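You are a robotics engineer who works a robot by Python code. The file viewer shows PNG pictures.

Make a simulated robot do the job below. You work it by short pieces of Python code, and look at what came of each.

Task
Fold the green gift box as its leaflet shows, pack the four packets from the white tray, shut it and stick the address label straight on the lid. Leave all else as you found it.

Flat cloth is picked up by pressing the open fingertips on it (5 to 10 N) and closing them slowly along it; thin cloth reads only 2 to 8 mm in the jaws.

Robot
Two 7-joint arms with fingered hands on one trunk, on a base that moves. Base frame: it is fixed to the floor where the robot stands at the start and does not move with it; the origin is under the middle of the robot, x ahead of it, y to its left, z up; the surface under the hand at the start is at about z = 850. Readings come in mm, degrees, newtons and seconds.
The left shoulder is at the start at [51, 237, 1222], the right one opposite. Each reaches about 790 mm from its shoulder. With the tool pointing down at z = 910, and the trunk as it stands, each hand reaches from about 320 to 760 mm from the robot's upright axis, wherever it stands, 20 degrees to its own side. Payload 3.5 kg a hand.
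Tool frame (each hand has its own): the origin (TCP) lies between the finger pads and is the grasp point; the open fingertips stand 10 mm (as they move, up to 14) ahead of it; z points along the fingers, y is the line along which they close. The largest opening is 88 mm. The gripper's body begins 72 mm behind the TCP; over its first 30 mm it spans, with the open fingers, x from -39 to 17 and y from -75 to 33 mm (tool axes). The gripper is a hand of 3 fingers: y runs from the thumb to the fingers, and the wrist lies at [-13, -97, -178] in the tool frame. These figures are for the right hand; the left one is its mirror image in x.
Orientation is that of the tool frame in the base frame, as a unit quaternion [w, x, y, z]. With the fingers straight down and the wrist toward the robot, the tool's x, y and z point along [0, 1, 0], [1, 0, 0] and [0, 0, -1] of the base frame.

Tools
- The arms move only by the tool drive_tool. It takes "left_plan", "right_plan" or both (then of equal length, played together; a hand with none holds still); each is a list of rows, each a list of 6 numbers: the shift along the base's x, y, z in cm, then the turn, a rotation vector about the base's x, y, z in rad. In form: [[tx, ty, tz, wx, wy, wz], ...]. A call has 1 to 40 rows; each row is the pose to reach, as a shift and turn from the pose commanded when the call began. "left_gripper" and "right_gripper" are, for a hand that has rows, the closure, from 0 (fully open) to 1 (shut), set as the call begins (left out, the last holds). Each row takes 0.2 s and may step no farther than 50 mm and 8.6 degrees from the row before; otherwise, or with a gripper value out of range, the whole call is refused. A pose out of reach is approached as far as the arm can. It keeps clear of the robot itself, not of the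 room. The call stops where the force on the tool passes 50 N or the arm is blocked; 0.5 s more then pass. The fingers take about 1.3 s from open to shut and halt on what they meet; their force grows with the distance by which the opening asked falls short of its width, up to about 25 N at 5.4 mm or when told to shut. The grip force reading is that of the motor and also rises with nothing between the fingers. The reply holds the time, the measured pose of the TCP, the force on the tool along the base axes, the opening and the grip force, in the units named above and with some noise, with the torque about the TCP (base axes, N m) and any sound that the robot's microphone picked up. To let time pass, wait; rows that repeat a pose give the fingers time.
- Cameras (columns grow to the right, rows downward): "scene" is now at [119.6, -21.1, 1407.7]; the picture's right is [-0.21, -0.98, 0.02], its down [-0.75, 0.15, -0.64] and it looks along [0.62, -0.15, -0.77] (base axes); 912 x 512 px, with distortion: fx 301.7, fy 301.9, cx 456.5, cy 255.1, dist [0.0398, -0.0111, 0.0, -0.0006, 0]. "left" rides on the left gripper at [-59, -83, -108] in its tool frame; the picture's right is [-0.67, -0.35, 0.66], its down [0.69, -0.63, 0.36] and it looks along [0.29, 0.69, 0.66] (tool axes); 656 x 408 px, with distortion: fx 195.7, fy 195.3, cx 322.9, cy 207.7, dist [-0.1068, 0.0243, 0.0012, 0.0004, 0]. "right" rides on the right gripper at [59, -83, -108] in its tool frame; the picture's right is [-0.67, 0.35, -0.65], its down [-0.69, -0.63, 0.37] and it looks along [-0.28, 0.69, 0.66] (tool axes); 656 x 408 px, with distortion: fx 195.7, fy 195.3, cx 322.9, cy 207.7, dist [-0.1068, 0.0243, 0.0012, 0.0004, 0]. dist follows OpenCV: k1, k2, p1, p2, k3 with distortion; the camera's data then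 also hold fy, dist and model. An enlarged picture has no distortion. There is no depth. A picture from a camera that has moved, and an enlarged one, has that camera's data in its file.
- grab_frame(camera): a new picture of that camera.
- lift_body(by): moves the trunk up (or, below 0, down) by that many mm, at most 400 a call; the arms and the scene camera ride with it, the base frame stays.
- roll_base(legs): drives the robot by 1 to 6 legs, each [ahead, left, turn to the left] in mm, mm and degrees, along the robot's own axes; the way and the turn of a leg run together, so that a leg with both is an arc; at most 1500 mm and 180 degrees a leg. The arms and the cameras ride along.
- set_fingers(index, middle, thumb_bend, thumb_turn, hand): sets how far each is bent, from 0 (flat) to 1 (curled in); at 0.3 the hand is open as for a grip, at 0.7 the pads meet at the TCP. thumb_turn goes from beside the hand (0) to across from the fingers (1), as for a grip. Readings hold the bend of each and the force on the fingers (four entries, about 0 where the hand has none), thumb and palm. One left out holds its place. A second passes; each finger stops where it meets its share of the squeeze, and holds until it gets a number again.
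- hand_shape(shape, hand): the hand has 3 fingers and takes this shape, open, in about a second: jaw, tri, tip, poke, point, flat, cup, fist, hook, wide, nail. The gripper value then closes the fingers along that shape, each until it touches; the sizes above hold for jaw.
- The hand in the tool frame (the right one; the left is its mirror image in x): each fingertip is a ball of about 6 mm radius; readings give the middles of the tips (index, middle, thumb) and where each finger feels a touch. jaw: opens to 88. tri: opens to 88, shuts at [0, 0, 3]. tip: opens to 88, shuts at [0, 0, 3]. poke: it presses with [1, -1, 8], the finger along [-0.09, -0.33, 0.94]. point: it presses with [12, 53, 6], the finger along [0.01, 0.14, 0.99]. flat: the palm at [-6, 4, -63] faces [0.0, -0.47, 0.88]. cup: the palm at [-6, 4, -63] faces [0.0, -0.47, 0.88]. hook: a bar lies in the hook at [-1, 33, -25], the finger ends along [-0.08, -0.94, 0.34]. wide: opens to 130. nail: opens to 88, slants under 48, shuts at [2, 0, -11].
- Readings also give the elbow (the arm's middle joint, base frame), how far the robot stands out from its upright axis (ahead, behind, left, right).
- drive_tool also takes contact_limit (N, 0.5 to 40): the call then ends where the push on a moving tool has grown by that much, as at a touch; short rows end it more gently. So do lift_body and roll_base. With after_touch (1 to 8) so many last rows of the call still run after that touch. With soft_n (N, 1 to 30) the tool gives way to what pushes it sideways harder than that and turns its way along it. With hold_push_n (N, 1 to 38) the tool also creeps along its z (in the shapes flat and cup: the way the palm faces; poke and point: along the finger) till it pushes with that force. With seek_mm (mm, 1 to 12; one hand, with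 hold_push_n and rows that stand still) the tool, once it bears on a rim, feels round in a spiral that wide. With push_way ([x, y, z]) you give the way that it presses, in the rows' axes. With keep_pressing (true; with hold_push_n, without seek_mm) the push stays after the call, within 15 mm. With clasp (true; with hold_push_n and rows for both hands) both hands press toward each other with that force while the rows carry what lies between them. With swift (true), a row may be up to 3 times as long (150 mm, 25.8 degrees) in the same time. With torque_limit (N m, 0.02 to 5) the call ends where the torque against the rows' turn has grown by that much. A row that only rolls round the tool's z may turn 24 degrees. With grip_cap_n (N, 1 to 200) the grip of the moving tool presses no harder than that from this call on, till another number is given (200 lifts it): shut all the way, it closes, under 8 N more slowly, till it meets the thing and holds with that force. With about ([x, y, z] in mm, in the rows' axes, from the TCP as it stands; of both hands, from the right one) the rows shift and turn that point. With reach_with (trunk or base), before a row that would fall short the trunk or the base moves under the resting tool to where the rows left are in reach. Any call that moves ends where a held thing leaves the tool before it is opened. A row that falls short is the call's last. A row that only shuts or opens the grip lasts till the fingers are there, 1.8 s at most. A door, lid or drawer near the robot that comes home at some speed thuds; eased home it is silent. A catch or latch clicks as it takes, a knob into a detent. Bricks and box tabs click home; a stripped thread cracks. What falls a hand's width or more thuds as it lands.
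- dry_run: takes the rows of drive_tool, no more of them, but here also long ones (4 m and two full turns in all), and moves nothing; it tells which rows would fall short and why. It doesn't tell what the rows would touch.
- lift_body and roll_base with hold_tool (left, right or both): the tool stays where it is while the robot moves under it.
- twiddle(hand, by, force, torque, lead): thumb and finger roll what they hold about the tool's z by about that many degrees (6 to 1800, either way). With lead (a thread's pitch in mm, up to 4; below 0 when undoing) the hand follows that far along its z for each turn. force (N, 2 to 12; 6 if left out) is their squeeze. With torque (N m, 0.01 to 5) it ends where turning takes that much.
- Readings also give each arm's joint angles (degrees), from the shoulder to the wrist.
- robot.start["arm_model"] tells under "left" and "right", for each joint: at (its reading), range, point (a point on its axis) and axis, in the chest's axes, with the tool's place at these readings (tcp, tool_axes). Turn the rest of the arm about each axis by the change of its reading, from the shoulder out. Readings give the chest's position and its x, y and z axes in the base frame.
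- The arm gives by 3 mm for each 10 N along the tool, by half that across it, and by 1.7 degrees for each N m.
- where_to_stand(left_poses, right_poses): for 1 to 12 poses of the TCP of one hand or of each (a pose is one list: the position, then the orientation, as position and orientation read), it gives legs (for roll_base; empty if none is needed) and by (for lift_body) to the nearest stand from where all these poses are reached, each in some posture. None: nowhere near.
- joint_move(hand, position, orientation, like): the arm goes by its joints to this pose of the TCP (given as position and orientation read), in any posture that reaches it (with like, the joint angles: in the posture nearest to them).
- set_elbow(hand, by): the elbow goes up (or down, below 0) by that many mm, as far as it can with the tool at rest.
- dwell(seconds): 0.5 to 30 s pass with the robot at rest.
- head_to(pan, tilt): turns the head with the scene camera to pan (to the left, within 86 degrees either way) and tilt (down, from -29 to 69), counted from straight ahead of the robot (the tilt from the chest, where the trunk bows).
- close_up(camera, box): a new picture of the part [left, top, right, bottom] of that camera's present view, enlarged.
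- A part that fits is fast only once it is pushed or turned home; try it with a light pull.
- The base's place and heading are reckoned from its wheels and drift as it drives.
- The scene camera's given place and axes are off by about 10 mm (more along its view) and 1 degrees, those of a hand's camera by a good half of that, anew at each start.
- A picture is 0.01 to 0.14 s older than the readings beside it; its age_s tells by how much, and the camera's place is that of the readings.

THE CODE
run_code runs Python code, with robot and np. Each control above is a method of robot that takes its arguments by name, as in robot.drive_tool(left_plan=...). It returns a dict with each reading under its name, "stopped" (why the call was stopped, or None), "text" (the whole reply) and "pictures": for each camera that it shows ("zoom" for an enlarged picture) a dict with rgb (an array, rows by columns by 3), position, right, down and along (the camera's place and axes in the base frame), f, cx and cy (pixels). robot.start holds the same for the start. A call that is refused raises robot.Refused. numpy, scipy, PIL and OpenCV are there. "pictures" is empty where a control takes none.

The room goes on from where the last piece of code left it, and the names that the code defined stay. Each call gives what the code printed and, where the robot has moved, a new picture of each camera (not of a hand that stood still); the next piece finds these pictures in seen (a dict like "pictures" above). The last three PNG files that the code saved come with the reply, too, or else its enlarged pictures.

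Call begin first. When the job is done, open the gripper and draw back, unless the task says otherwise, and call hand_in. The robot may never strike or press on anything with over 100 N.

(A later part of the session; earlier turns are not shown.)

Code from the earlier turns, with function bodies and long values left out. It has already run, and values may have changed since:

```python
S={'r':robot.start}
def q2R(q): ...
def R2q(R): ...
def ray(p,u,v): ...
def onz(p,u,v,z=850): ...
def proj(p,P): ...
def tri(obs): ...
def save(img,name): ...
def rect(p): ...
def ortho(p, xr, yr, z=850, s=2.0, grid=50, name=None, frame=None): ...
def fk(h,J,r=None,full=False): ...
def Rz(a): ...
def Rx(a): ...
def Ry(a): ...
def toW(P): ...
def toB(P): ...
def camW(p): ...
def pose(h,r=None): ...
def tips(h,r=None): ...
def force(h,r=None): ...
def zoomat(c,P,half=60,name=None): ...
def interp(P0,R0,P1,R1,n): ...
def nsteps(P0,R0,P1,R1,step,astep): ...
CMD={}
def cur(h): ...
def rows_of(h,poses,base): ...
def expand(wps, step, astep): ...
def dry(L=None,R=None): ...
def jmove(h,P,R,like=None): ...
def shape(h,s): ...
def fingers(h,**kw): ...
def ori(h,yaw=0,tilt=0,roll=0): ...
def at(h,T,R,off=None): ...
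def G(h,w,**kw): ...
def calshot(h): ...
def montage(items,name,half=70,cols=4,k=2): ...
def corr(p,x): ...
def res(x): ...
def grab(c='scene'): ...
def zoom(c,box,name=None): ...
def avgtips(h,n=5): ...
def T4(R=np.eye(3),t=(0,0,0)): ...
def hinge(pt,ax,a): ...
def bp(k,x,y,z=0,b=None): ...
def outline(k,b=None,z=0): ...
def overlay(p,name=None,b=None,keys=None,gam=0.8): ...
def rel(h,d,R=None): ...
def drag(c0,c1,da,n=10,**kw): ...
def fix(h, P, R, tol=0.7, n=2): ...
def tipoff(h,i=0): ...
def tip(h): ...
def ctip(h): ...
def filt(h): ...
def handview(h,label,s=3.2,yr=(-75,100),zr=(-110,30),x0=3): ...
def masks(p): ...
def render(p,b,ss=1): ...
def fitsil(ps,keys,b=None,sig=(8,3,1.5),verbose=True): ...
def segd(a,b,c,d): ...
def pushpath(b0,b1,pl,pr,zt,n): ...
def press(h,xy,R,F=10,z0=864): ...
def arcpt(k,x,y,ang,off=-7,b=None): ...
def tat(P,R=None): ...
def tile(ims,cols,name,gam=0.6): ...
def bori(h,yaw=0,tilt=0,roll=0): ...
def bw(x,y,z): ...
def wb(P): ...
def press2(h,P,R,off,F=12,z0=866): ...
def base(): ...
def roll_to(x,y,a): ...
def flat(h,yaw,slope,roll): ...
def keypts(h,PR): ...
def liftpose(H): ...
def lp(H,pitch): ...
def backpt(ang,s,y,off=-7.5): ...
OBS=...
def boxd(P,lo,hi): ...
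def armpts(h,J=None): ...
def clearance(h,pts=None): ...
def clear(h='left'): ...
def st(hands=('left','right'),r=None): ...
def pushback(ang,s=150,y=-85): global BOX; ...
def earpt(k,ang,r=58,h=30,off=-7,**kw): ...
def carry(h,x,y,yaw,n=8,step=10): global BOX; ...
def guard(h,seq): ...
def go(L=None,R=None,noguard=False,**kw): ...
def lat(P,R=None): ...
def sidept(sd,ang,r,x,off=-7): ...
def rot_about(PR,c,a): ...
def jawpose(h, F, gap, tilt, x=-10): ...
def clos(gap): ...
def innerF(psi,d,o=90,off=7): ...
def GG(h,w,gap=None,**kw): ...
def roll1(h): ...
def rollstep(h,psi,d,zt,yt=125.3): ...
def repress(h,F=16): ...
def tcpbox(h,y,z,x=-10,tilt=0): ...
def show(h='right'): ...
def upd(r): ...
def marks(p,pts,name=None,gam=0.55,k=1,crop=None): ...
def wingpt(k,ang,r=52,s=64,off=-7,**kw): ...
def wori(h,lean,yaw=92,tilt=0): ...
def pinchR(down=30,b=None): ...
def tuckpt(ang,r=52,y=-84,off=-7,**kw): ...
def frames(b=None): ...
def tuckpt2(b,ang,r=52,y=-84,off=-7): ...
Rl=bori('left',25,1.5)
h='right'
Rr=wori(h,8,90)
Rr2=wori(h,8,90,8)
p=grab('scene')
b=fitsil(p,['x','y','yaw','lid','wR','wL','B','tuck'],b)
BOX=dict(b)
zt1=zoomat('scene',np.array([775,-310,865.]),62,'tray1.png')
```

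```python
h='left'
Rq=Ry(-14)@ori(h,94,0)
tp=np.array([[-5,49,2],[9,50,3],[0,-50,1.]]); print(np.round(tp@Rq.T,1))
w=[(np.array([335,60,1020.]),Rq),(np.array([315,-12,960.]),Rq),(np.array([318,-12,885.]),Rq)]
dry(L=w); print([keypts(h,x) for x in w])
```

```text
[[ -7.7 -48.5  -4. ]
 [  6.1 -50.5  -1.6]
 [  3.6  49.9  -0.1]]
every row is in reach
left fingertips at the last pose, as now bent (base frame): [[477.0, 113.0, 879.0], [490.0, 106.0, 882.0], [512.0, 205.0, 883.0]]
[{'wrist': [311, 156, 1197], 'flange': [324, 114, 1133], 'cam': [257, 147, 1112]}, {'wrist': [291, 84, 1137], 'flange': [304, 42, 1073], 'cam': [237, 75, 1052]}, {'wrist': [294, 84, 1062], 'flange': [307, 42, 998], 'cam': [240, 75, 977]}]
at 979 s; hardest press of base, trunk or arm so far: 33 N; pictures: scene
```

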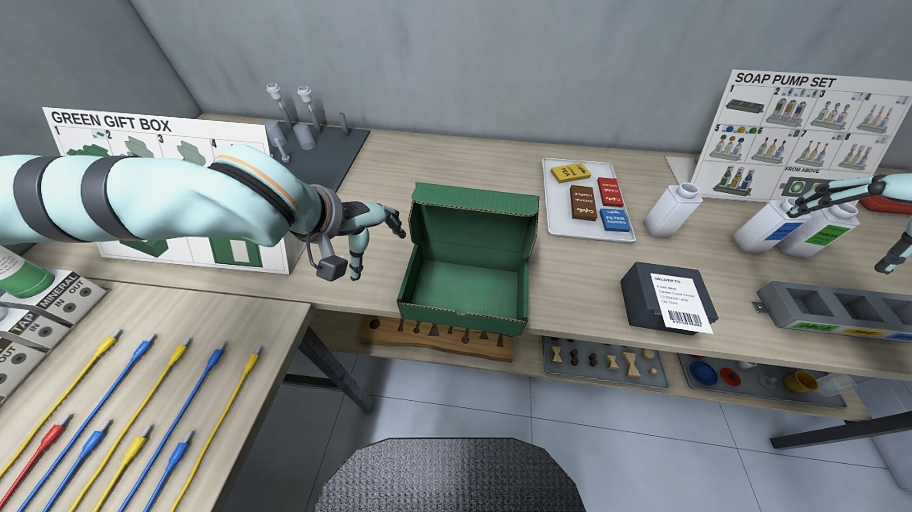

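```python
Rq=Ry(-20)@ori(h,93,0)
w=[(np.array([335,60,1020.]),Rq),(np.array([315,-12,960.]),Rq),(np.array([318,-12,892.]),Rq)]
G(h,w,quiet=True); st(h)
G(h,[(np.array([392,-12,892.]),Rq)],step=6,quiet=True); st(h)
p=grab('scene'); b=dict(BOX); b['x']=483; b=fitsil(p,['x','y','yaw','F'],b); overlay(p,'ov.png',b);
```

```text
L P [316.7 -13.  893.3] F [ 0.1 -0.1 -0.8] ff [0.1, 0.0, 0.1, 0.1, 0.0] J [64, 42, -81, 119, 62, -51, 4] el [217, 364, 1120] table 180
L P [393.2 -13.1 891.4] F [-0.5 -1.   0.3] ff [0.1, 0.2, 0.1, 0.1, 0.1] J [70, 38, -82, 103, 76, -42, -12] el [239, 344, 1137] table 165
{'x': 486.7, 'y': -8.2, 'yaw': 2.3, 'F': 85.0}
at 987 s; hardest press of base, trunk or arm so far: 33 N; pictures: scene, left, ov.png
```

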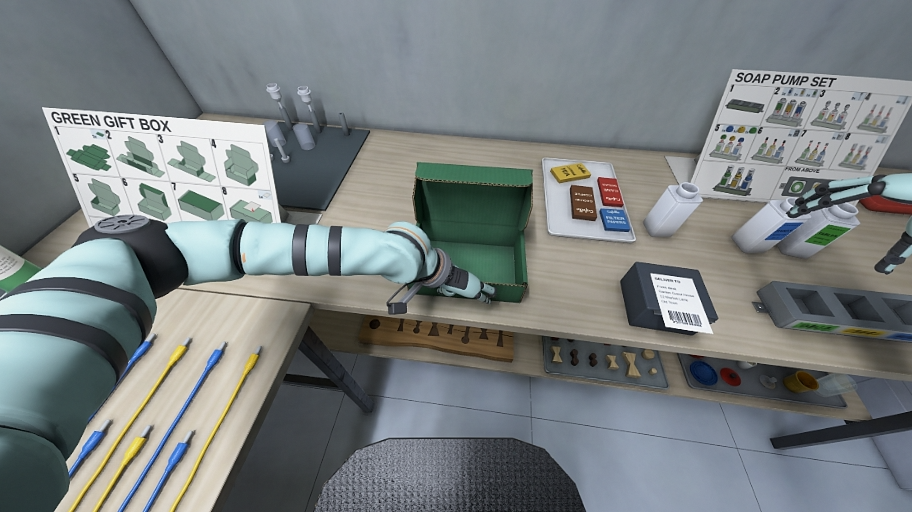

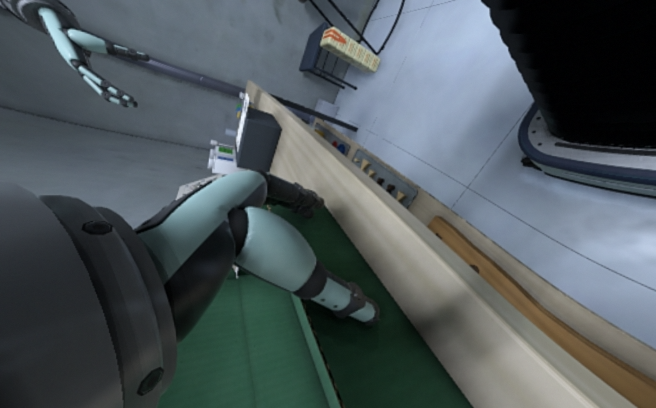

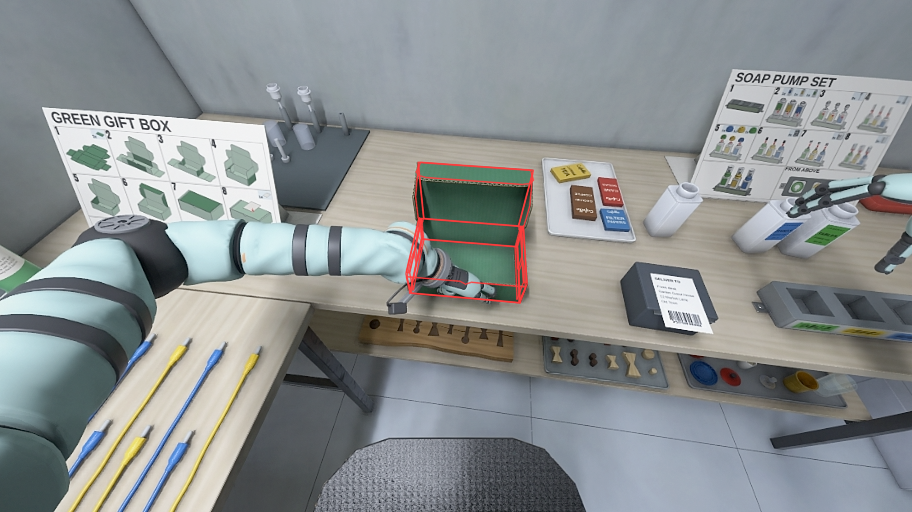

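```python
G(h,[rel(h,(-30,0,20)),(np.array([350,60,1000.]),Ry(-10)@ori(h,80)),(np.array([360,210,1090.]),ori(h,60,5))],quiet=True); st(h)
p=grab('scene'); BOX=fitsil(p,['x','y','yaw','F','B','lid','tuck'],b)
za=zoomat('scene',np.array([720,-330,865.]),43,'za.png')
zb=zoomat('scene',np.array([820,-310,865.]),43,'zb.png')
print(za['position'])
```

```text
L P [ 361.8  210.9 1094.8] F [ 0.5 -1.1 -0.7] ff [0.0, 0.0, 0.0, 0.0, 0.0] J [76, 88, -67, 119, 131, -54, -13] el [80, 483, 1279] leaflet 281
{'x': 486.5, 'y': -8.2, 'yaw': 2.2, 'F': 85.0, 'B': 90.0, 'lid': 1.4, 'tuck': 75.6}
[  81.5  -25.9 1415. ]
at 990 s; hardest press of base, trunk or arm so far: 33 N; pictures: scene, left, za.png, zb.png
```

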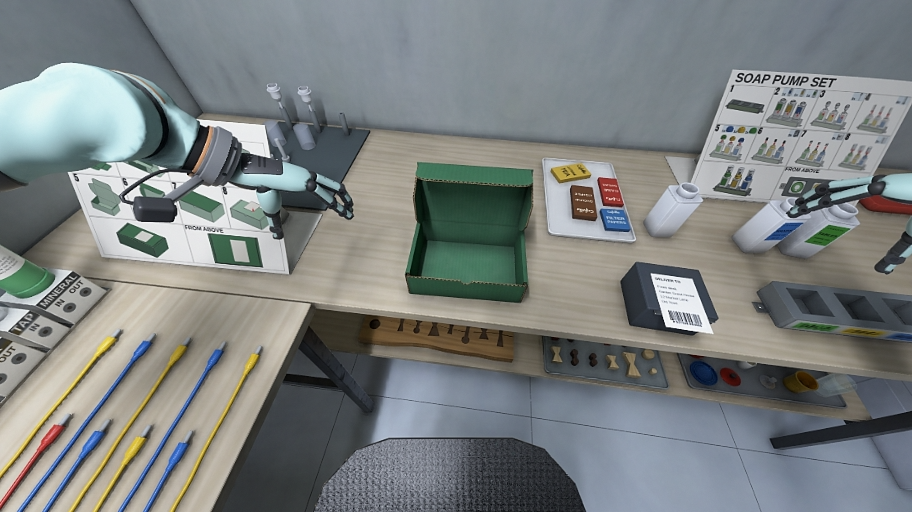

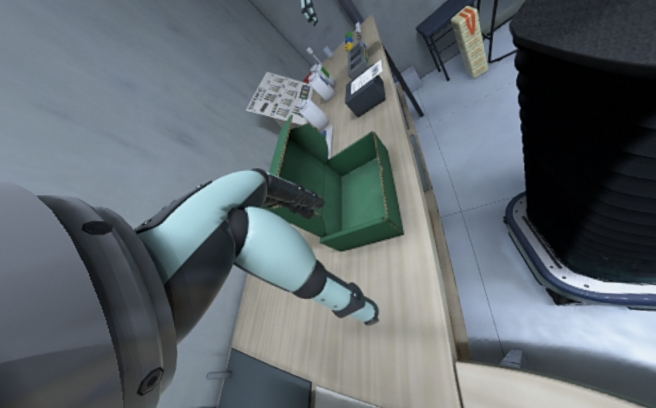

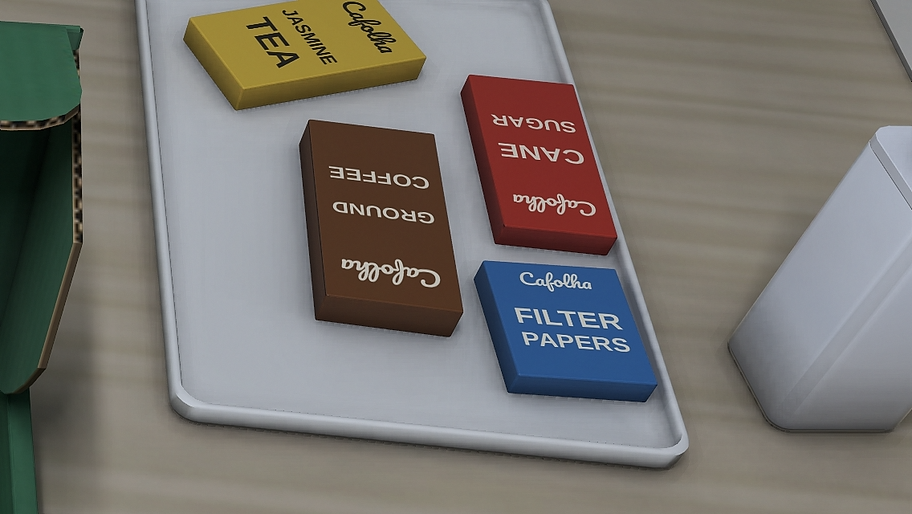

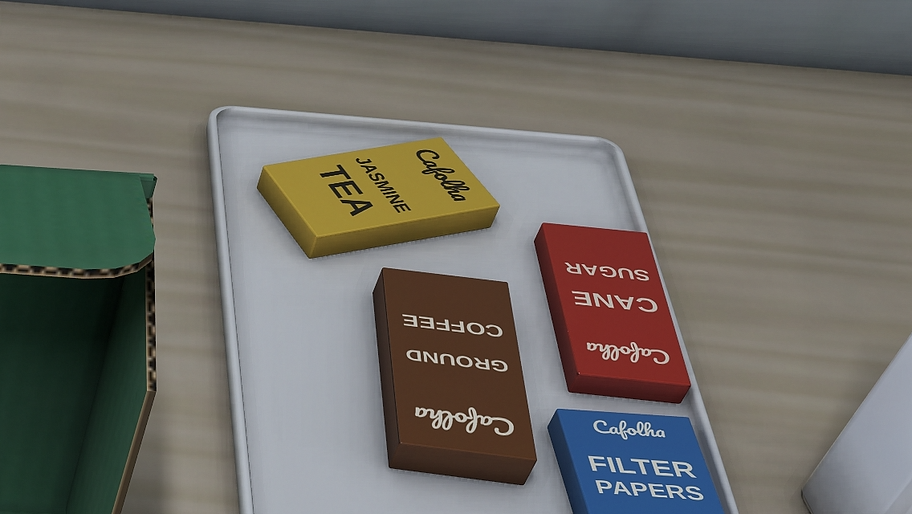

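```python
from scipy.optimize import least_squares
def pcorn(q,z0=853):
    x,y,a,L,W_,H=q; Rm=Rz(a)
    top=[(1,1),(1,-1),(-1,-1),(-1,1)]
    c=[np.array([x,y,z0+H])+Rm@np.array([sx*L/2,sy*W_/2,0]) for sx,sy in top]
    return np.array(c+[c[0]-[0,0,H],c[3]-[0,0,H],c[2]-[0,0,H]])
obs={'tea':(zb,[(264,166),(442,137),(499,206),(316,236),(257,187),(309,259),(490,227)]),
'coffee':(zb,[(382,268),(508,281),(536,460),(399,444),(373,292),(389,467),(523,485)]),
'sugar':(zb,[(542,223),(647,232),(691,386),(577,374),(534,240),(568,392),(680,404)]),
'filter':(za,[(484,260),(615,269),(657,385),(517,377),(474,277),(508,393),(645,402)])}
PK={}
for k,(p_,uv) in obs.items():
    uv=np.array(uv,float); c=np.mean([onz(p_,*u,868) for u in uv[:4]],0)
    s=least_squares(lambda q:(proj(p_,pcorn(q))-uv).ravel(),[c[0],c[1],0,80,60,15])
    PK[k]=s.x; print(k,np.round(s.x,1),np.round(np.abs(s.fun).max(),1))
for nm,(u,v) in {'FL':(178,395),'FR':(683,447)}.items(): print(nm,onz(za,u,v,862))
for nm,(u,v) in {'BL':(215,110),'BR':(618,145),'rimR':(700,410),'rimL':(232,400)}.items(): print(nm,onz(zb,u,v,862))
```

```text
tea [ 870.7 -276.3   22.6   57.2   99.7   13.1] 1.1
coffee [ 742.9 -296.3   -2.3  120.3   57.7   14.8] 1.4
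sugar [ 801.  -377.9   -0.7  110.6   50.    10.9] 0.9
filter [ 688.  -369.8    2.6   70.7   57.6   10.5] 1.4
FL [ 620.2 -199.5  862. ]
FR [ 621.6 -404.3  862. ]
BL [ 928.5 -198.4  862. ]
BR [ 930.7 -403.8  862. ]
rimR [ 732.1 -404.3  862. ]
rimL [ 706.9 -195.9  862. ]
at 990 s; hardest press of base, trunk or arm so far: 33 N; pictures: none, as the robot has not moved
```

```python
G('left',[(np.array([330,150,1140.]),ori('left',60,5))],quiet=True)
G('right',[(np.array([400,-400,1150.]),ori('right',30,5))],quiet=True); st()
def roll_to2(x,y,a,**kw):
    bx,by,ba=base(); d=Rz(-ba)@np.array([x-bx,y-by,0]); legs=[]
    if np.hypot(d[0],d[1])>3: legs.append([float(d[0]),float(d[1]),0])
    if abs(a-ba)>0.5: legs.append([0,0,float(a-ba)])
    r=upd(robot.roll_base(legs=legs,**kw)); CMD.clear(); print('base',np.round(base(),1),r['stopped'])
roll_to2(80,-85,13); st()
p=grab('scene'); b=fitsil(p,['x','y','yaw'],dict(BOX))
```

```text
L P [ 326.6  154.1 1140. ] F [ 0.1  0.3 -0.4] ff [0.0, 0.0, 0.0, 0.1, 0.0] J [88, 87, -69, 129, 126, -54, 6] el [87, 473, 1311] ltable 326
R P [ 398.4 -397.6 1149.3] F [ 0.8 -0.1  1. ] ff [0.0, 0.0, 0.0, 0.0, 0.0] J [-2, 78, 35, 119, 120, -95, 31] el [82, -570, 1172] disp 326
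base [ 81.  -94.3  13.3] None
L P [ 417.1  139.  1138.9] F [ 0.7 -0.7 -0.7] ff [0.1, 0.0, 0.0, 0.1, 0.0] J [88, 87, -69, 129, 126, -54, 6] el [150, 432, 1312] leaflet 297
R P [ 543.1 -403.2 1150.7] F [0.5 0.2 0.2] ff [0.1, 0.0, 0.0, 0.0, 0.1] J [-2, 78, 35, 118, 121, -95, 31] el [249, -602, 1170] disp 253
{'x': 488.1, 'y': -8.9, 'yaw': 3.1}
at 995 s; hardest press of base, trunk or arm so far: 33 N; pictures: scene, right, left
```

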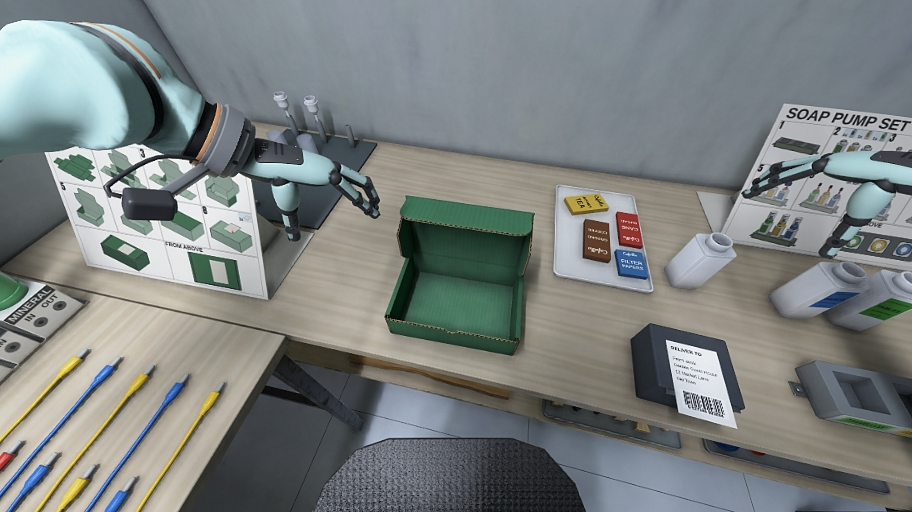

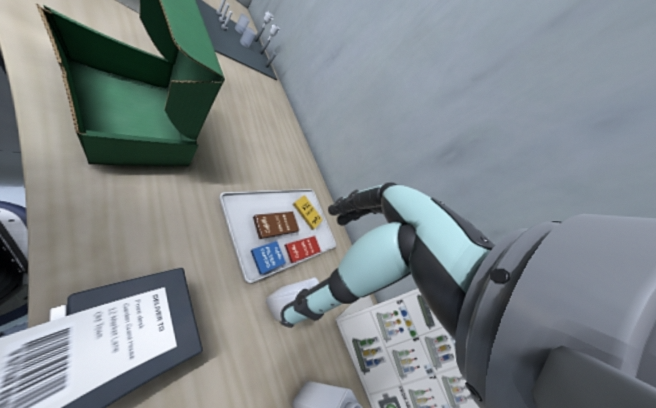

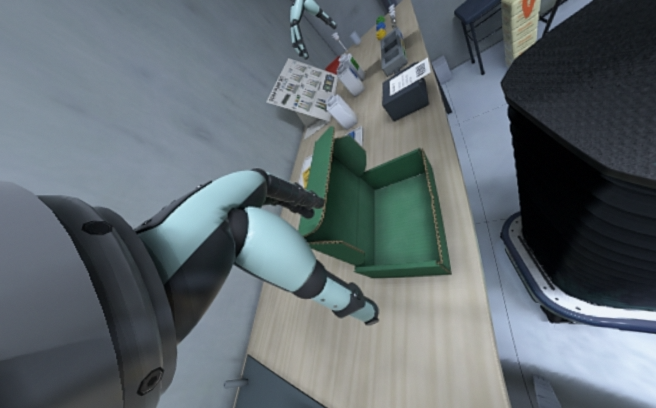

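```python
BOX=b
G('left',[(np.array([420,215,1140.]),ori('left',55,5))],quiet=True); st('left')
zc=zoomat('scene',np.array([780,-315,865.]),52,'zc.png')
zd=zoomat('scene',np.array([670,-450,900.]),52,'zd.png')
ze=zoomat('scene',np.array([440,-410,910.]),65,'ze.png')
for k in PK: print(k,np.round(proj(zc,pcorn(PK[k]))).astype(int).tolist())
```

```text
L P [ 416.6  213.2 1138.7] F [ 0.3 -0.7  0.9] ff [0.0, 0.0, 0.0, 0.0, 0.0] J [80, 95, -66, 121, 141, -59, -14] el [106, 439, 1307] leaflet 273
tea [[273, 102], [441, 85], [488, 155], [314, 173], [266, 120], [307, 191], [478, 172]]
coffee [[372, 208], [487, 231], [496, 410], [369, 383], [362, 228], [358, 402], [483, 429]]
sugar [[527, 173], [624, 190], [651, 345], [545, 325], [518, 187], [535, 339], [640, 359]]
filter [[522, 357], [646, 376], [675, 496], [543, 475], [512, 371], [533, 488], [663, 509]]
at 996 s; hardest press of base, trunk or arm so far: 33 N; pictures: scene, left, zc.png, zd.png, ze.png
```

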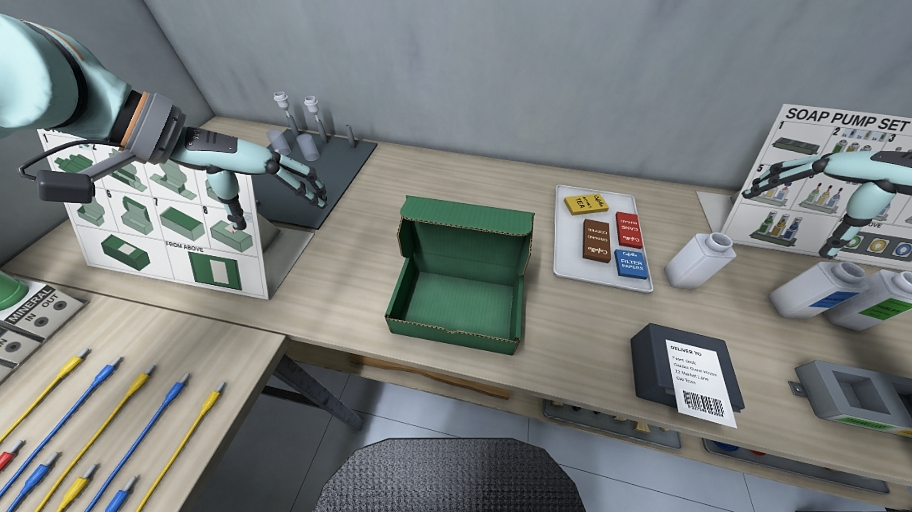

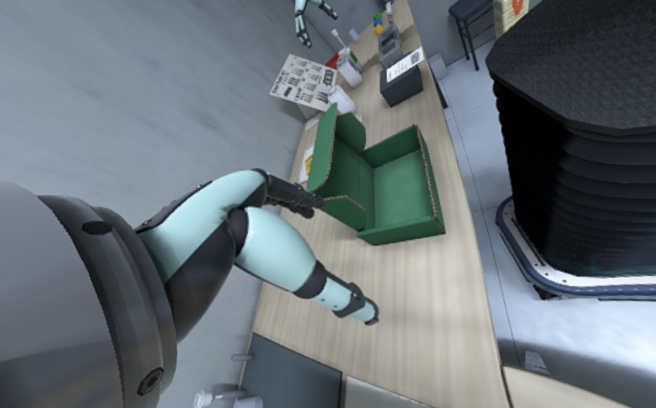

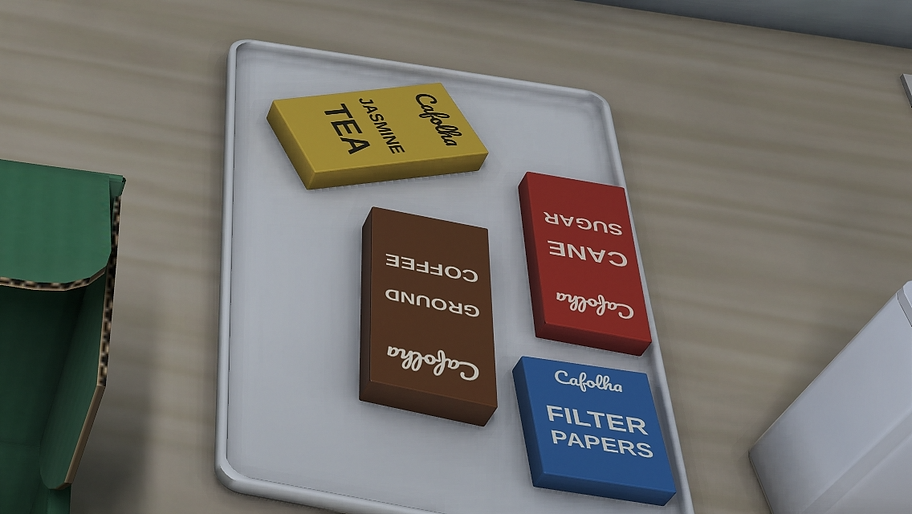

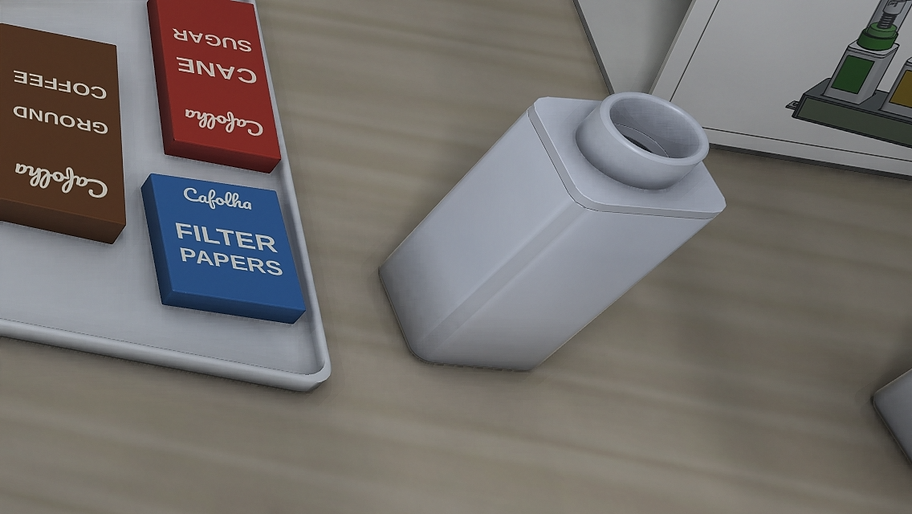

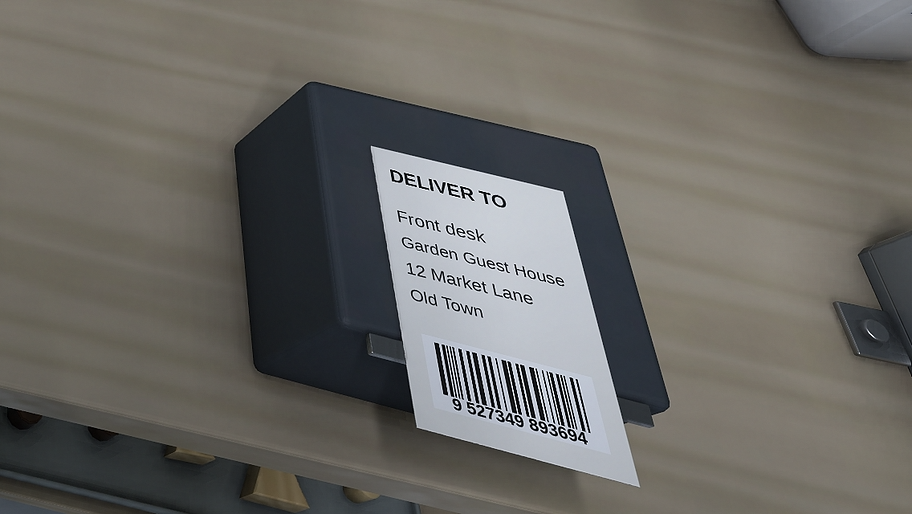

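```python
obs2={'tea':[(274,100),(442,83),(488,153),(315,171),(266,118),(307,189),(479,170)],'coffee':[(373,207),(488,229),(497,407),(369,381),(362,227),(359,400),(484,427)],'sugar':[(527,172),(624,188),(651,343),(546,323),(518,186),(535,337),(641,356)],'filter':[(522,356),(647,374),(676,492),(543,473),(512,369),(533,486),(664,506)]}
for k,uv in obs2.items():
    uv=np.array(uv,float); s=least_squares(lambda q:(proj(zc,pcorn(q,854))-uv).ravel(),PK[k]); PK[k]=s.x; print(k,np.round(s.x,1),np.round(np.abs(s.fun).max(),1))
for bt,tp_ in (((380,270),(532,105)),((415,358),(578,207)),((530,370),(722,212))):
    B_=onz(zd,*bt,850); o,w_=ray(zd,*tp_); t=((B_-o)[:2]@w_[:2])/(w_[:2]@w_[:2]); print(np.round(B_),np.round(o+t*w_))
print([np.round(onz(zd,u,v,985)) for u,v in ((603,115),(708,143))])
h='right'
def pickpose(k,dyaw=0,roll=0,z=864): 
    q=PK[k]; return (np.array([q[0],q[1],z]),ori(h,q[2]+dyaw,0,roll))
for k,dy,ro in (('filter',0,0),('filter',0,8),('filter',0,-8),('coffee',90,-10),('coffee',90,10),('sugar',0,0),('tea',0,0)):
    PR=pickpose(k,dy,ro); print(k,dy,ro,keypts(h,PR)); dry(R=[(PR[0]+[0,0,150],PR[1]),PR])
```

```text
tea [ 871.2 -276.2   22.6   57.    99.7   13.1] 0.8
coffee [ 742.8 -296.2   -2.2  119.7   57.7   15.1] 0.8
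sugar [ 801.3 -377.6   -0.5  110.    49.6   10.6] 0.8
filter [ 688.4 -369.5    2.8   69.7   57.8   10.7] 0.8
[ 700. -447.  850.] [ 701. -446.  965.]
[ 652. -454.  850.] [ 652. -454.  961.]
[ 658. -503.  850.] [ 657. -504.  967.]
[array([ 680., -455.,  985.]), array([ 674., -491.,  985.])]
filter 0 0 {'wrist': [592, -387, 1042], 'flange': [634, -385, 976], 'cam': [603, -315, 972]}
every row is in reach
right fingertips at the last pose, as now bent (base frame): [[812.0, -290.0, 862.0], [809.0, -305.0, 861.0], [714.0, -274.0, 863.0]]
filter 0 8 {'wrist': [593, -412, 1038], 'flange': [635, -401, 973], 'cam': [603, -330, 979]}
every row is in reach
right fingertips at the last pose, as now bent (base frame): [[812.0, -290.0, 863.0], [810.0, -305.0, 860.0], [714.0, -274.0, 863.0]]
filter 0 -8 {'wrist': [591, -362, 1042], 'flange': [633, -369, 977], 'cam': [602, -300, 963]}
every row is in reach
right fingertips at the last pose, as now bent (base frame): [[812.0, -291.0, 861.0], [809.0, -305.0, 862.0], [714.0, -274.0, 863.0]]
coffee 90 -10 {'wrist': [721, -392, 1042], 'flange': [734, -351, 977], 'cam': [663, -376, 960]}
every row is in reach
right fingertips at the last pose, as now bent (base frame): [[844.0, -180.0, 861.0], [859.0, -183.0, 863.0], [820.0, -276.0, 863.0]]
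coffee 90 10 {'wrist': [783, -395, 1037], 'flange': [773, -352, 972], 'cam': [700, -378, 981]}
right hand would fall short: row 1, 2 (row 1: the arm is stretched; short by 16.0 mm and 3.0 degrees; the last pose is in reach with the trunk moved by -200.0 mm; with reach_with the robot looks for a place from which the rows are in reach)
right fingertips at the last pose, as now bent (base frame): [[844.0, -180.0, 863.0], [858.0, -183.0, 859.0], [819.0, -276.0, 863.0]]
sugar 0 0 {'wrist': [704, -390, 1042], 'flange': [746, -390, 976], 'cam': [719, -318, 972]}
every row is in reach
right fingertips at the last pose, as now bent (base frame): [[918.0, -330.0, 862.0], [915.0, -345.0, 861.0], [822.0, -308.0, 863.0]]
tea 0 0 {'wrist': [787, -325, 1042], 'flange': [825, -309, 976], 'cam': [772, -254, 972]}
right hand would fall short: row 1, 2 (row 1: the arm is stretched; short by 17.0 mm and 1.0 degrees; the last pose is in reach with the trunk moved by -200.0 mm; with reach_with the robot looks for a place from which the rows are in reach)
right fingertips at the last pose, as now bent (base frame): [[1011.0, -231.0, 862.0], [1014.0, -245.0, 861.0], [914.0, -249.0, 863.0]]
at 996 s; hardest press of base, trunk or arm so far: 33 N; pictures: scene
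```

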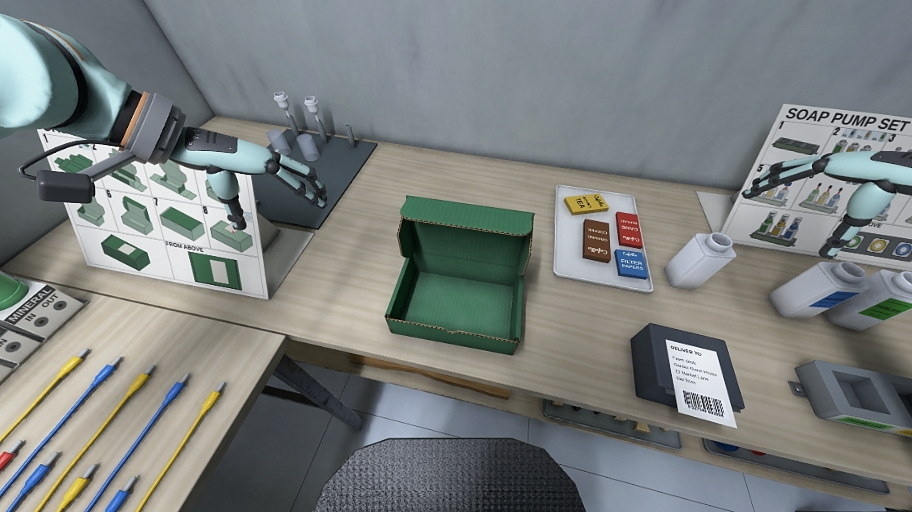

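```python
h='right'
OBS['bottle']=((650,-505,850),(707,-446,988))
Pk,Rk=pickpose('filter',0,-5); Pk=Pk+[0,1,0]
GG(h,[(np.array([600,-360,1030.]),Rk),(Pk+[0,0,90],Rk)],gap=93,quiet=True); st(h)
G(h,[(Pk+[0,0,22],Rk)],step=15,hold=2,quiet=True); st(h); print(np.round(tips(h),1), S['r']['right_grip_width'], clearance(h))
zoomat('scene',Pk,45,'z.png'); zoomat('right',Pk,100,'z2.png');
```

```text
R P [ 687.7 -369.6  953.1] F [ 0.2 -0.6  1. ] ff [0.0, 0.0, 0.0, 0.1, 0.0] J [30, 63, -21, 98, 67, -84, 61] el [351, -532, 1108] bottle 125
R P [ 688.3 -370.8  886. ] F [ 0.1 -0.2  0.2] ff [0.0, 0.1, 0.0, 0.1, 0.1] J [27, 58, -24, 93, 57, -75, 58] el [346, -523, 1074] bottle 74
[[ 734.9 -363.4  882.9]
 [ 735.5 -378.9  884.1]
 [ 640.7 -373.5  883.9]] 80.0 {'disp': 91.81197162889488, 'bottle': 74.49201007836375, 'table': 164.42177080830803, 'ltable': 654.6686944808782, 'tray': 140.2532234703744, 'leaflet': 707.4316584895536}
at 1001 s; hardest press of base, trunk or arm so far: 33 N; pictures: scene, right, z.png, z2.png
```

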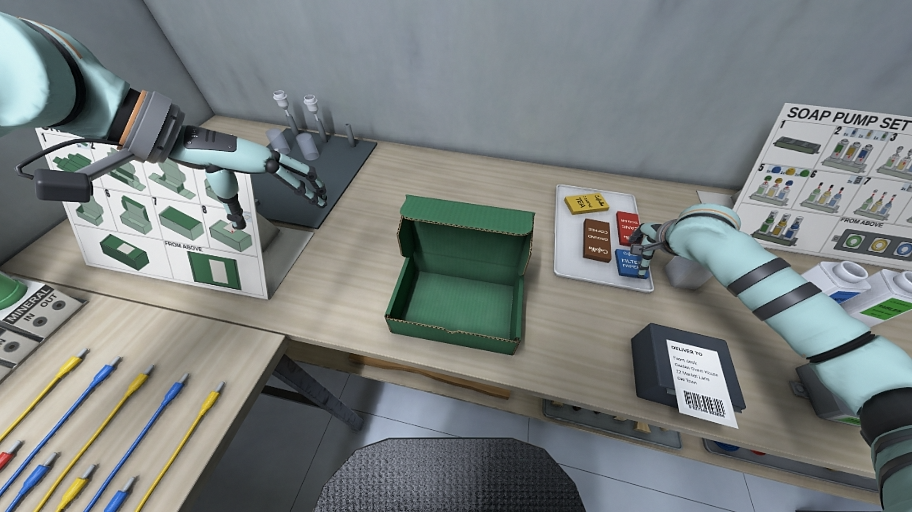

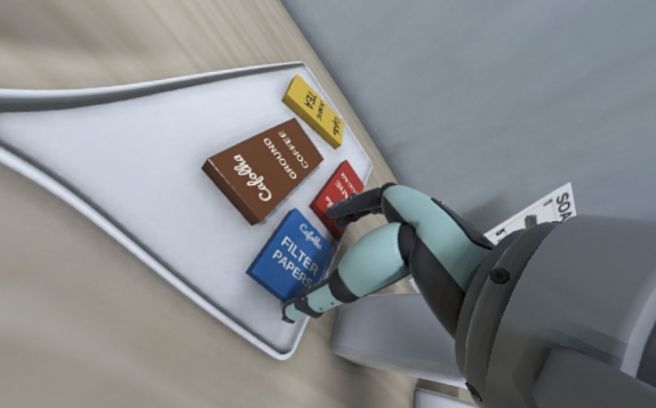

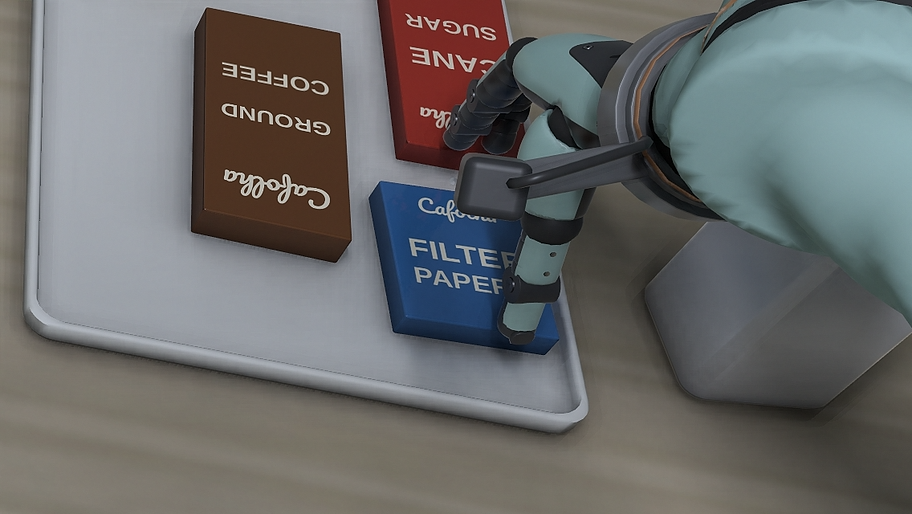

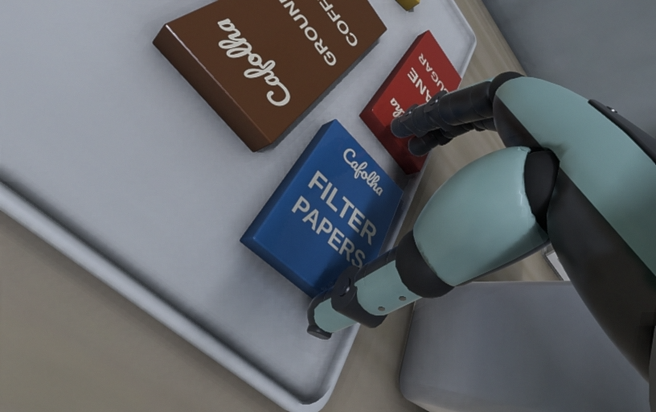

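```python
r=G(h,[(Pk+[0,1,-4],Rk)],step=4,contact_limit=2.5,quiet=True); st(h); print(r['stopped'],np.round(tips(h),1))
zt=pose(h)[0][2]
G(h,[(np.array([Pk[0],Pk[1]+1,max(zt+1.5,862.5)]),Rk)],hold=1,quiet=True); st(h)
r=G(h,[cur(h)],rg=1.0,grip_cap_n=9,hold=5,quiet=True); st(h); print(r['right_grip_width'],np.round(tips(h),1))
r=G(h,[rel(h,(0,3,35))],step=7,hold=2,quiet=True); st(h); print(r['right_grip_width'])
zoomat('right',pose(h)[0],100,'z2.png');
```

```text
>> stopped in row 8 (right hand): the force on the tool changed by as much as was asked; the commanded pose now lies on the row's line, as far along as the tool got
R P [ 689.3 -367.7  864.2] F [-0.3  0.7 -0.6] ff [0.1, 0.2, 0.0, 0.1, 0.0] J [26, 55, -25, 90, 53, -72, 57] el [342, -513, 1063] bottle 63
   ["stopped in row 8 (right hand): the force on the tool changed by as much as was asked; the commanded pose now lies on the row's line, as far along as the tool got"]
R P [ 689.3 -367.7  864.2] F [-0.3  0.7 -0.6] ff [0.1, 0.2, 0.0, 0.1, 0.0] J [26, 55, -25, 90, 53, -72, 57] el [342, -513, 1063] bottle 63
   ["stopped in row 8 (right hand): the force on the tool changed by as much as was asked; the commanded pose now lies on the row's line, as far along as the tool got"]
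stopped in row 8 (right hand): the force on the tool changed by as much as was asked; the commanded pose now lies on the row's line, as far along as the tool got [[ 735.9 -360.4  861.1]
 [ 736.  -375.3  861.9]
 [ 641.6 -370.5  862.1]]
R P [ 688.8 -366.6  864.4] F [-0.   0.1 -0.8] ff [0.0, 0.0, 0.0, 0.0, 0.1] J [26, 56, -25, 90, 53, -72, 58] el [342, -513, 1063] bottle 64
R P [ 688.8 -366.5  864.4] F [ 0.  -0.1 -0.1] ff [6.4, 3.2, 0.0, 9.3, 0.0] J [26, 56, -25, 90, 53, -72, 58] el [342, -513, 1063] bottle 64
64.6 [[ 725.8 -360.   860.6]
 [ 727.8 -373.6  861.2]
 [ 649.4 -368.8  861.3]]
R P [ 690.5 -365.2  900.1] F [ 0.1 -0.3 -0.4] ff [5.9, 3.4, 0.0, 9.3, 0.0] J [28, 58, -24, 94, 58, -78, 60] el [343, -519, 1075] bottle 86
64.6
at 1007 s; hardest press of base, trunk or arm so far: 33 N; pictures: scene, right, z2.png
```

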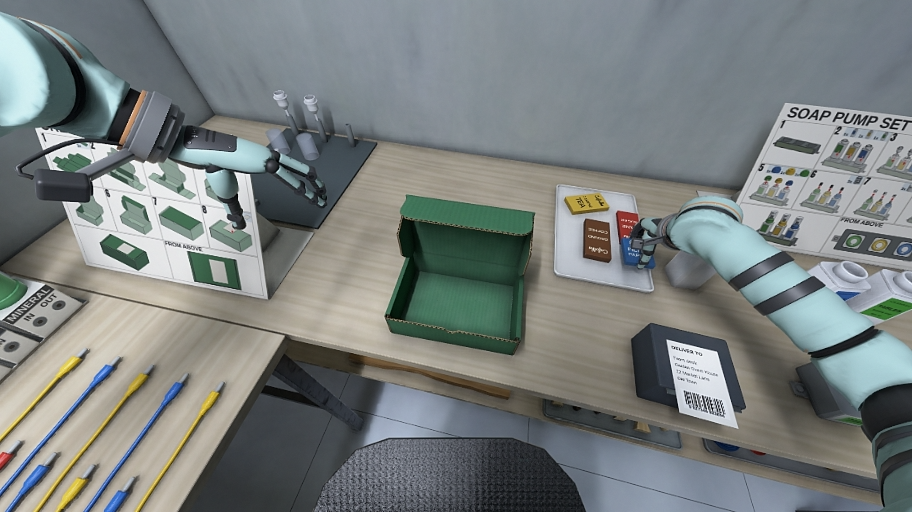

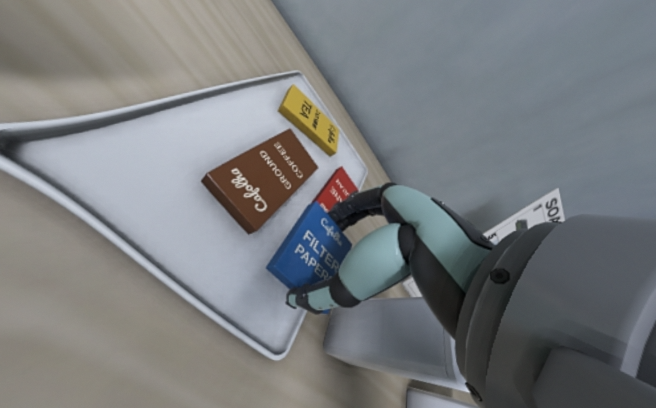

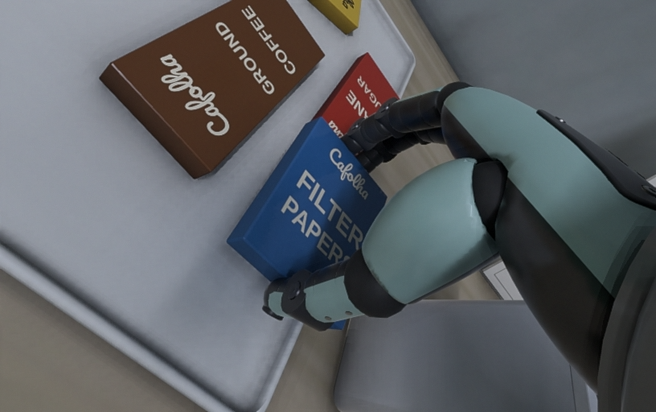

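```python
Rb=bori(h,0,0,-5)
w=[rel(h,(-10,15,85)),(np.array([470,-260,990.]),Rb),(bw(-48,-170,125),Rb),(bw(-45,-62,118),Rb),(bw(3,-62,100),Rb),(bw(3,-62,30),Rb)]
dry(R=w); print([keypts(h,x)['wrist'] for x in w])
G(h,w[:2],quiet=True); st(h)
G(h,w[2:4],step=20,quiet=True); st(h)
G(h,w[4:5],step=15,quiet=True); st(h)
```

```text
right hand would fall short: row 2, 3 (row 2: joint 4 at its end (1 is at the shoulder); short by 28.0 mm and 0.0 degrees; another posture of the arm reaches the last pose; with reach_with the robot looks for a place from which the rows are in reach)
right fingertips at the last pose, as now bent (base frame): [[691.0, 52.0, 876.0], [688.0, 38.0, 877.0], [614.0, 64.0, 876.0]]
[[582, -351, 1163], [373, -263, 1168], [352, -184, 1153], [350, -76, 1146], [398, -73, 1128], [398, -73, 1058]]
  >> right hand out of reach, approached as far as the arm can: row 11 (row 11: joint 4 at its end (1 is at the shoulder); short by 27.0 mm and 0.0 degrees)
R P [ 497.8 -272.6  988.8] F [ 0.1  0.1 -1. ] ff [5.9, 3.2, 0.0, 8.9, 0.1] J [18, 51, -15, 144, 80, -137, 107] el [310, -517, 1035] disp 87
   ['right hand out of reach, approached as far as the arm can: row 11 (row 11: joint 4 at its end (1 is at the shoulder); short by 27.0 mm and 0.0 degrees)']
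R P [ 497.8 -272.6  988.8] F [ 0.1  0.1 -1. ] ff [5.9, 3.2, 0.0, 8.9, 0.1] J [18, 51, -15, 144, 80, -137, 107] el [310, -517, 1035] disp 87
   ['right hand out of reach, approached as far as the arm can: row 11 (row 11: joint 4 at its end (1 is at the shoulder); short by 27.0 mm and 0.0 degrees)']
  >> right hand out of reach, approached as far as the arm can: row 2 (row 2: joint 4, 6 at its end (1 is at the shoulder); short by 20.0 mm and 0.0 degrees)
R P [ 492.6 -256.5  986.1] F [0.1 0.  0.8] ff [5.8, 3.1, 0.0, 8.9, 0.1] J [15, 22, -6, 144, 80, -164, 100] el [276, -403, 946] disp 56
   ['right hand out of reach, approached as far as the arm can: row 2 (row 2: joint 4, 6 at its end (1 is at the shoulder); short by 20.0 mm and 0.0 degrees)']
R P [ 492.6 -256.5  986.1] F [0.1 0.  0.8] ff [5.8, 3.1, 0.0, 8.9, 0.1] J [15, 22, -6, 144, 80, -164, 100] el [276, -403, 946] disp 56
   ['right hand out of reach, approached as far as the arm can: row 2 (row 2: joint 4, 6 at its end (1 is at the shoulder); short by 20.0 mm and 0.0 degrees)']
R P [493.2 -72.1 951.3] F [0.8 0.2 0.1] ff [6.1, 2.9, 0.0, 9.2, 0.2] J [54, 32, -60, 123, 84, -148, 146] el [436, -353, 1066] disp 83
at 1015 s; hardest press of base, trunk or arm so far: 33 N; pictures: scene, right
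```

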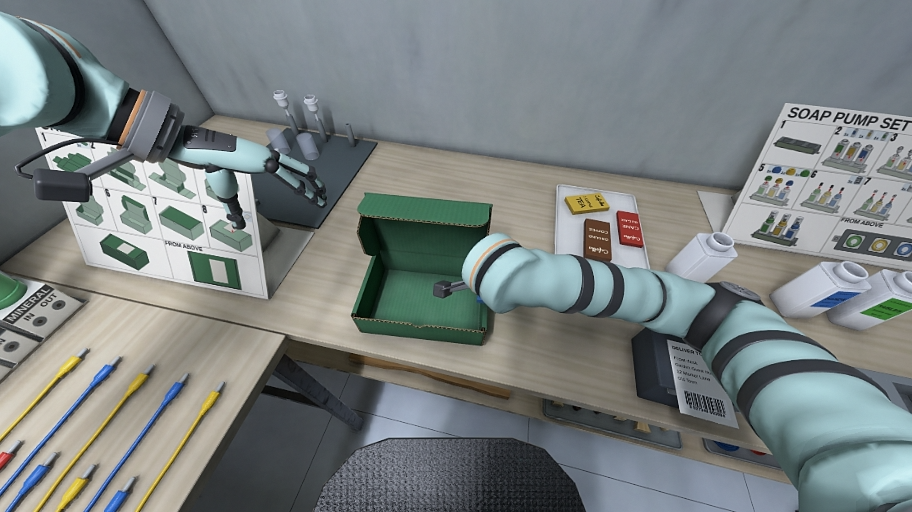

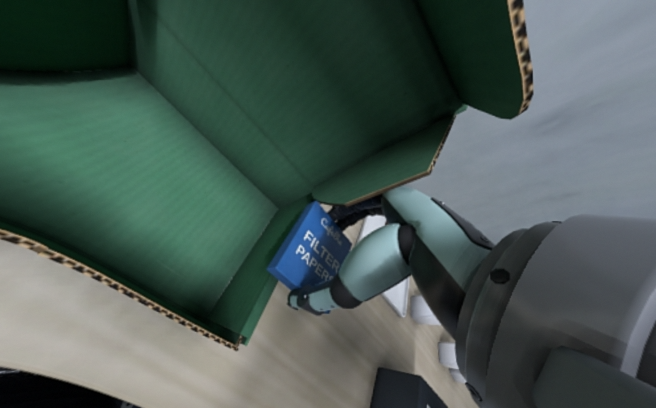

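```python
_go1=go
def go(L=None,R=None,allow=False,**kw):
    r=_go1(L=L,R=R,**kw)
    if not allow and r['stopped'] and 'changed by as much' not in str(r['stopped']): raise RuntimeError('stopped: '+str(r['stopped']))
    if not allow and 'out of reach' in r['text']: raise RuntimeError('out of reach')
    return r
def dryok(L=None,R=None):
    a={}
    for h_,w in (('left',L),('right',R)):
        if w is not None:
            w=w if isinstance(w,list) else [w]
            a[h_+'_plan']=rows_of(h_,[(np.array(P,float),Rm) for P,Rm in w],cur(h_))
    t=robot.dry_run(**a)['text']
    if 'every row is in reach' not in t: raise RuntimeError(t)
G(h,rel(h,(0,-15,3)),step=8,quiet=True); st(h)
r=upd(robot.roll_base(legs=[[-110,0,0]])); CMD.clear(); print(base(),r['stopped']); st()
p=grab('scene'); b=dict(BOX); b['y']+=52; b=fitsil(p,['x','y','yaw'],b,sig=(14,8,3)); b=fitsil(p,['x','y','yaw','wR','lid','wL','tuck'],b); overlay(p,'ov.png',b);
```

```text
R P [493.3 -88.3 952.9] F [-0.5  0.3  0.9] ff [6.1, 3.1, 0.1, 9.2, 0.0] J [53, 35, -59, 126, 84, -148, 145] el [433, -367, 1066] disp 85
(np.float64(-30.579429640909506), np.float64(-117.31184289250879), 13.4) None
L P [ 307.7  189.7 1138.6] F [-0.2 -0.1 -0.2] ff [0.1, 0.0, 0.0, 0.0, 0.0] J [81, 95, -66, 121, 141, -59, -14] el [-2, 414, 1306] ltable 340
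R P [ 386.6 -112.9  953.2] F [ 0.8 -0.2  0. ] ff [6.2, 3.0, 0.0, 9.1, 0.1] J [53, 35, -59, 126, 84, -148, 145] el [329, -392, 1066] disp 100
{'x': 484.3, 'y': 55.9, 'yaw': 7.7}
{'x': 484.6, 'y': 55.5, 'yaw': 7.7, 'wR': 95.6, 'lid': 2.4, 'wL': 93.6, 'tuck': 73.8}
at 1017 s; hardest press of base, trunk or arm so far: 33 N; pictures: scene, right, left, ov.png
```

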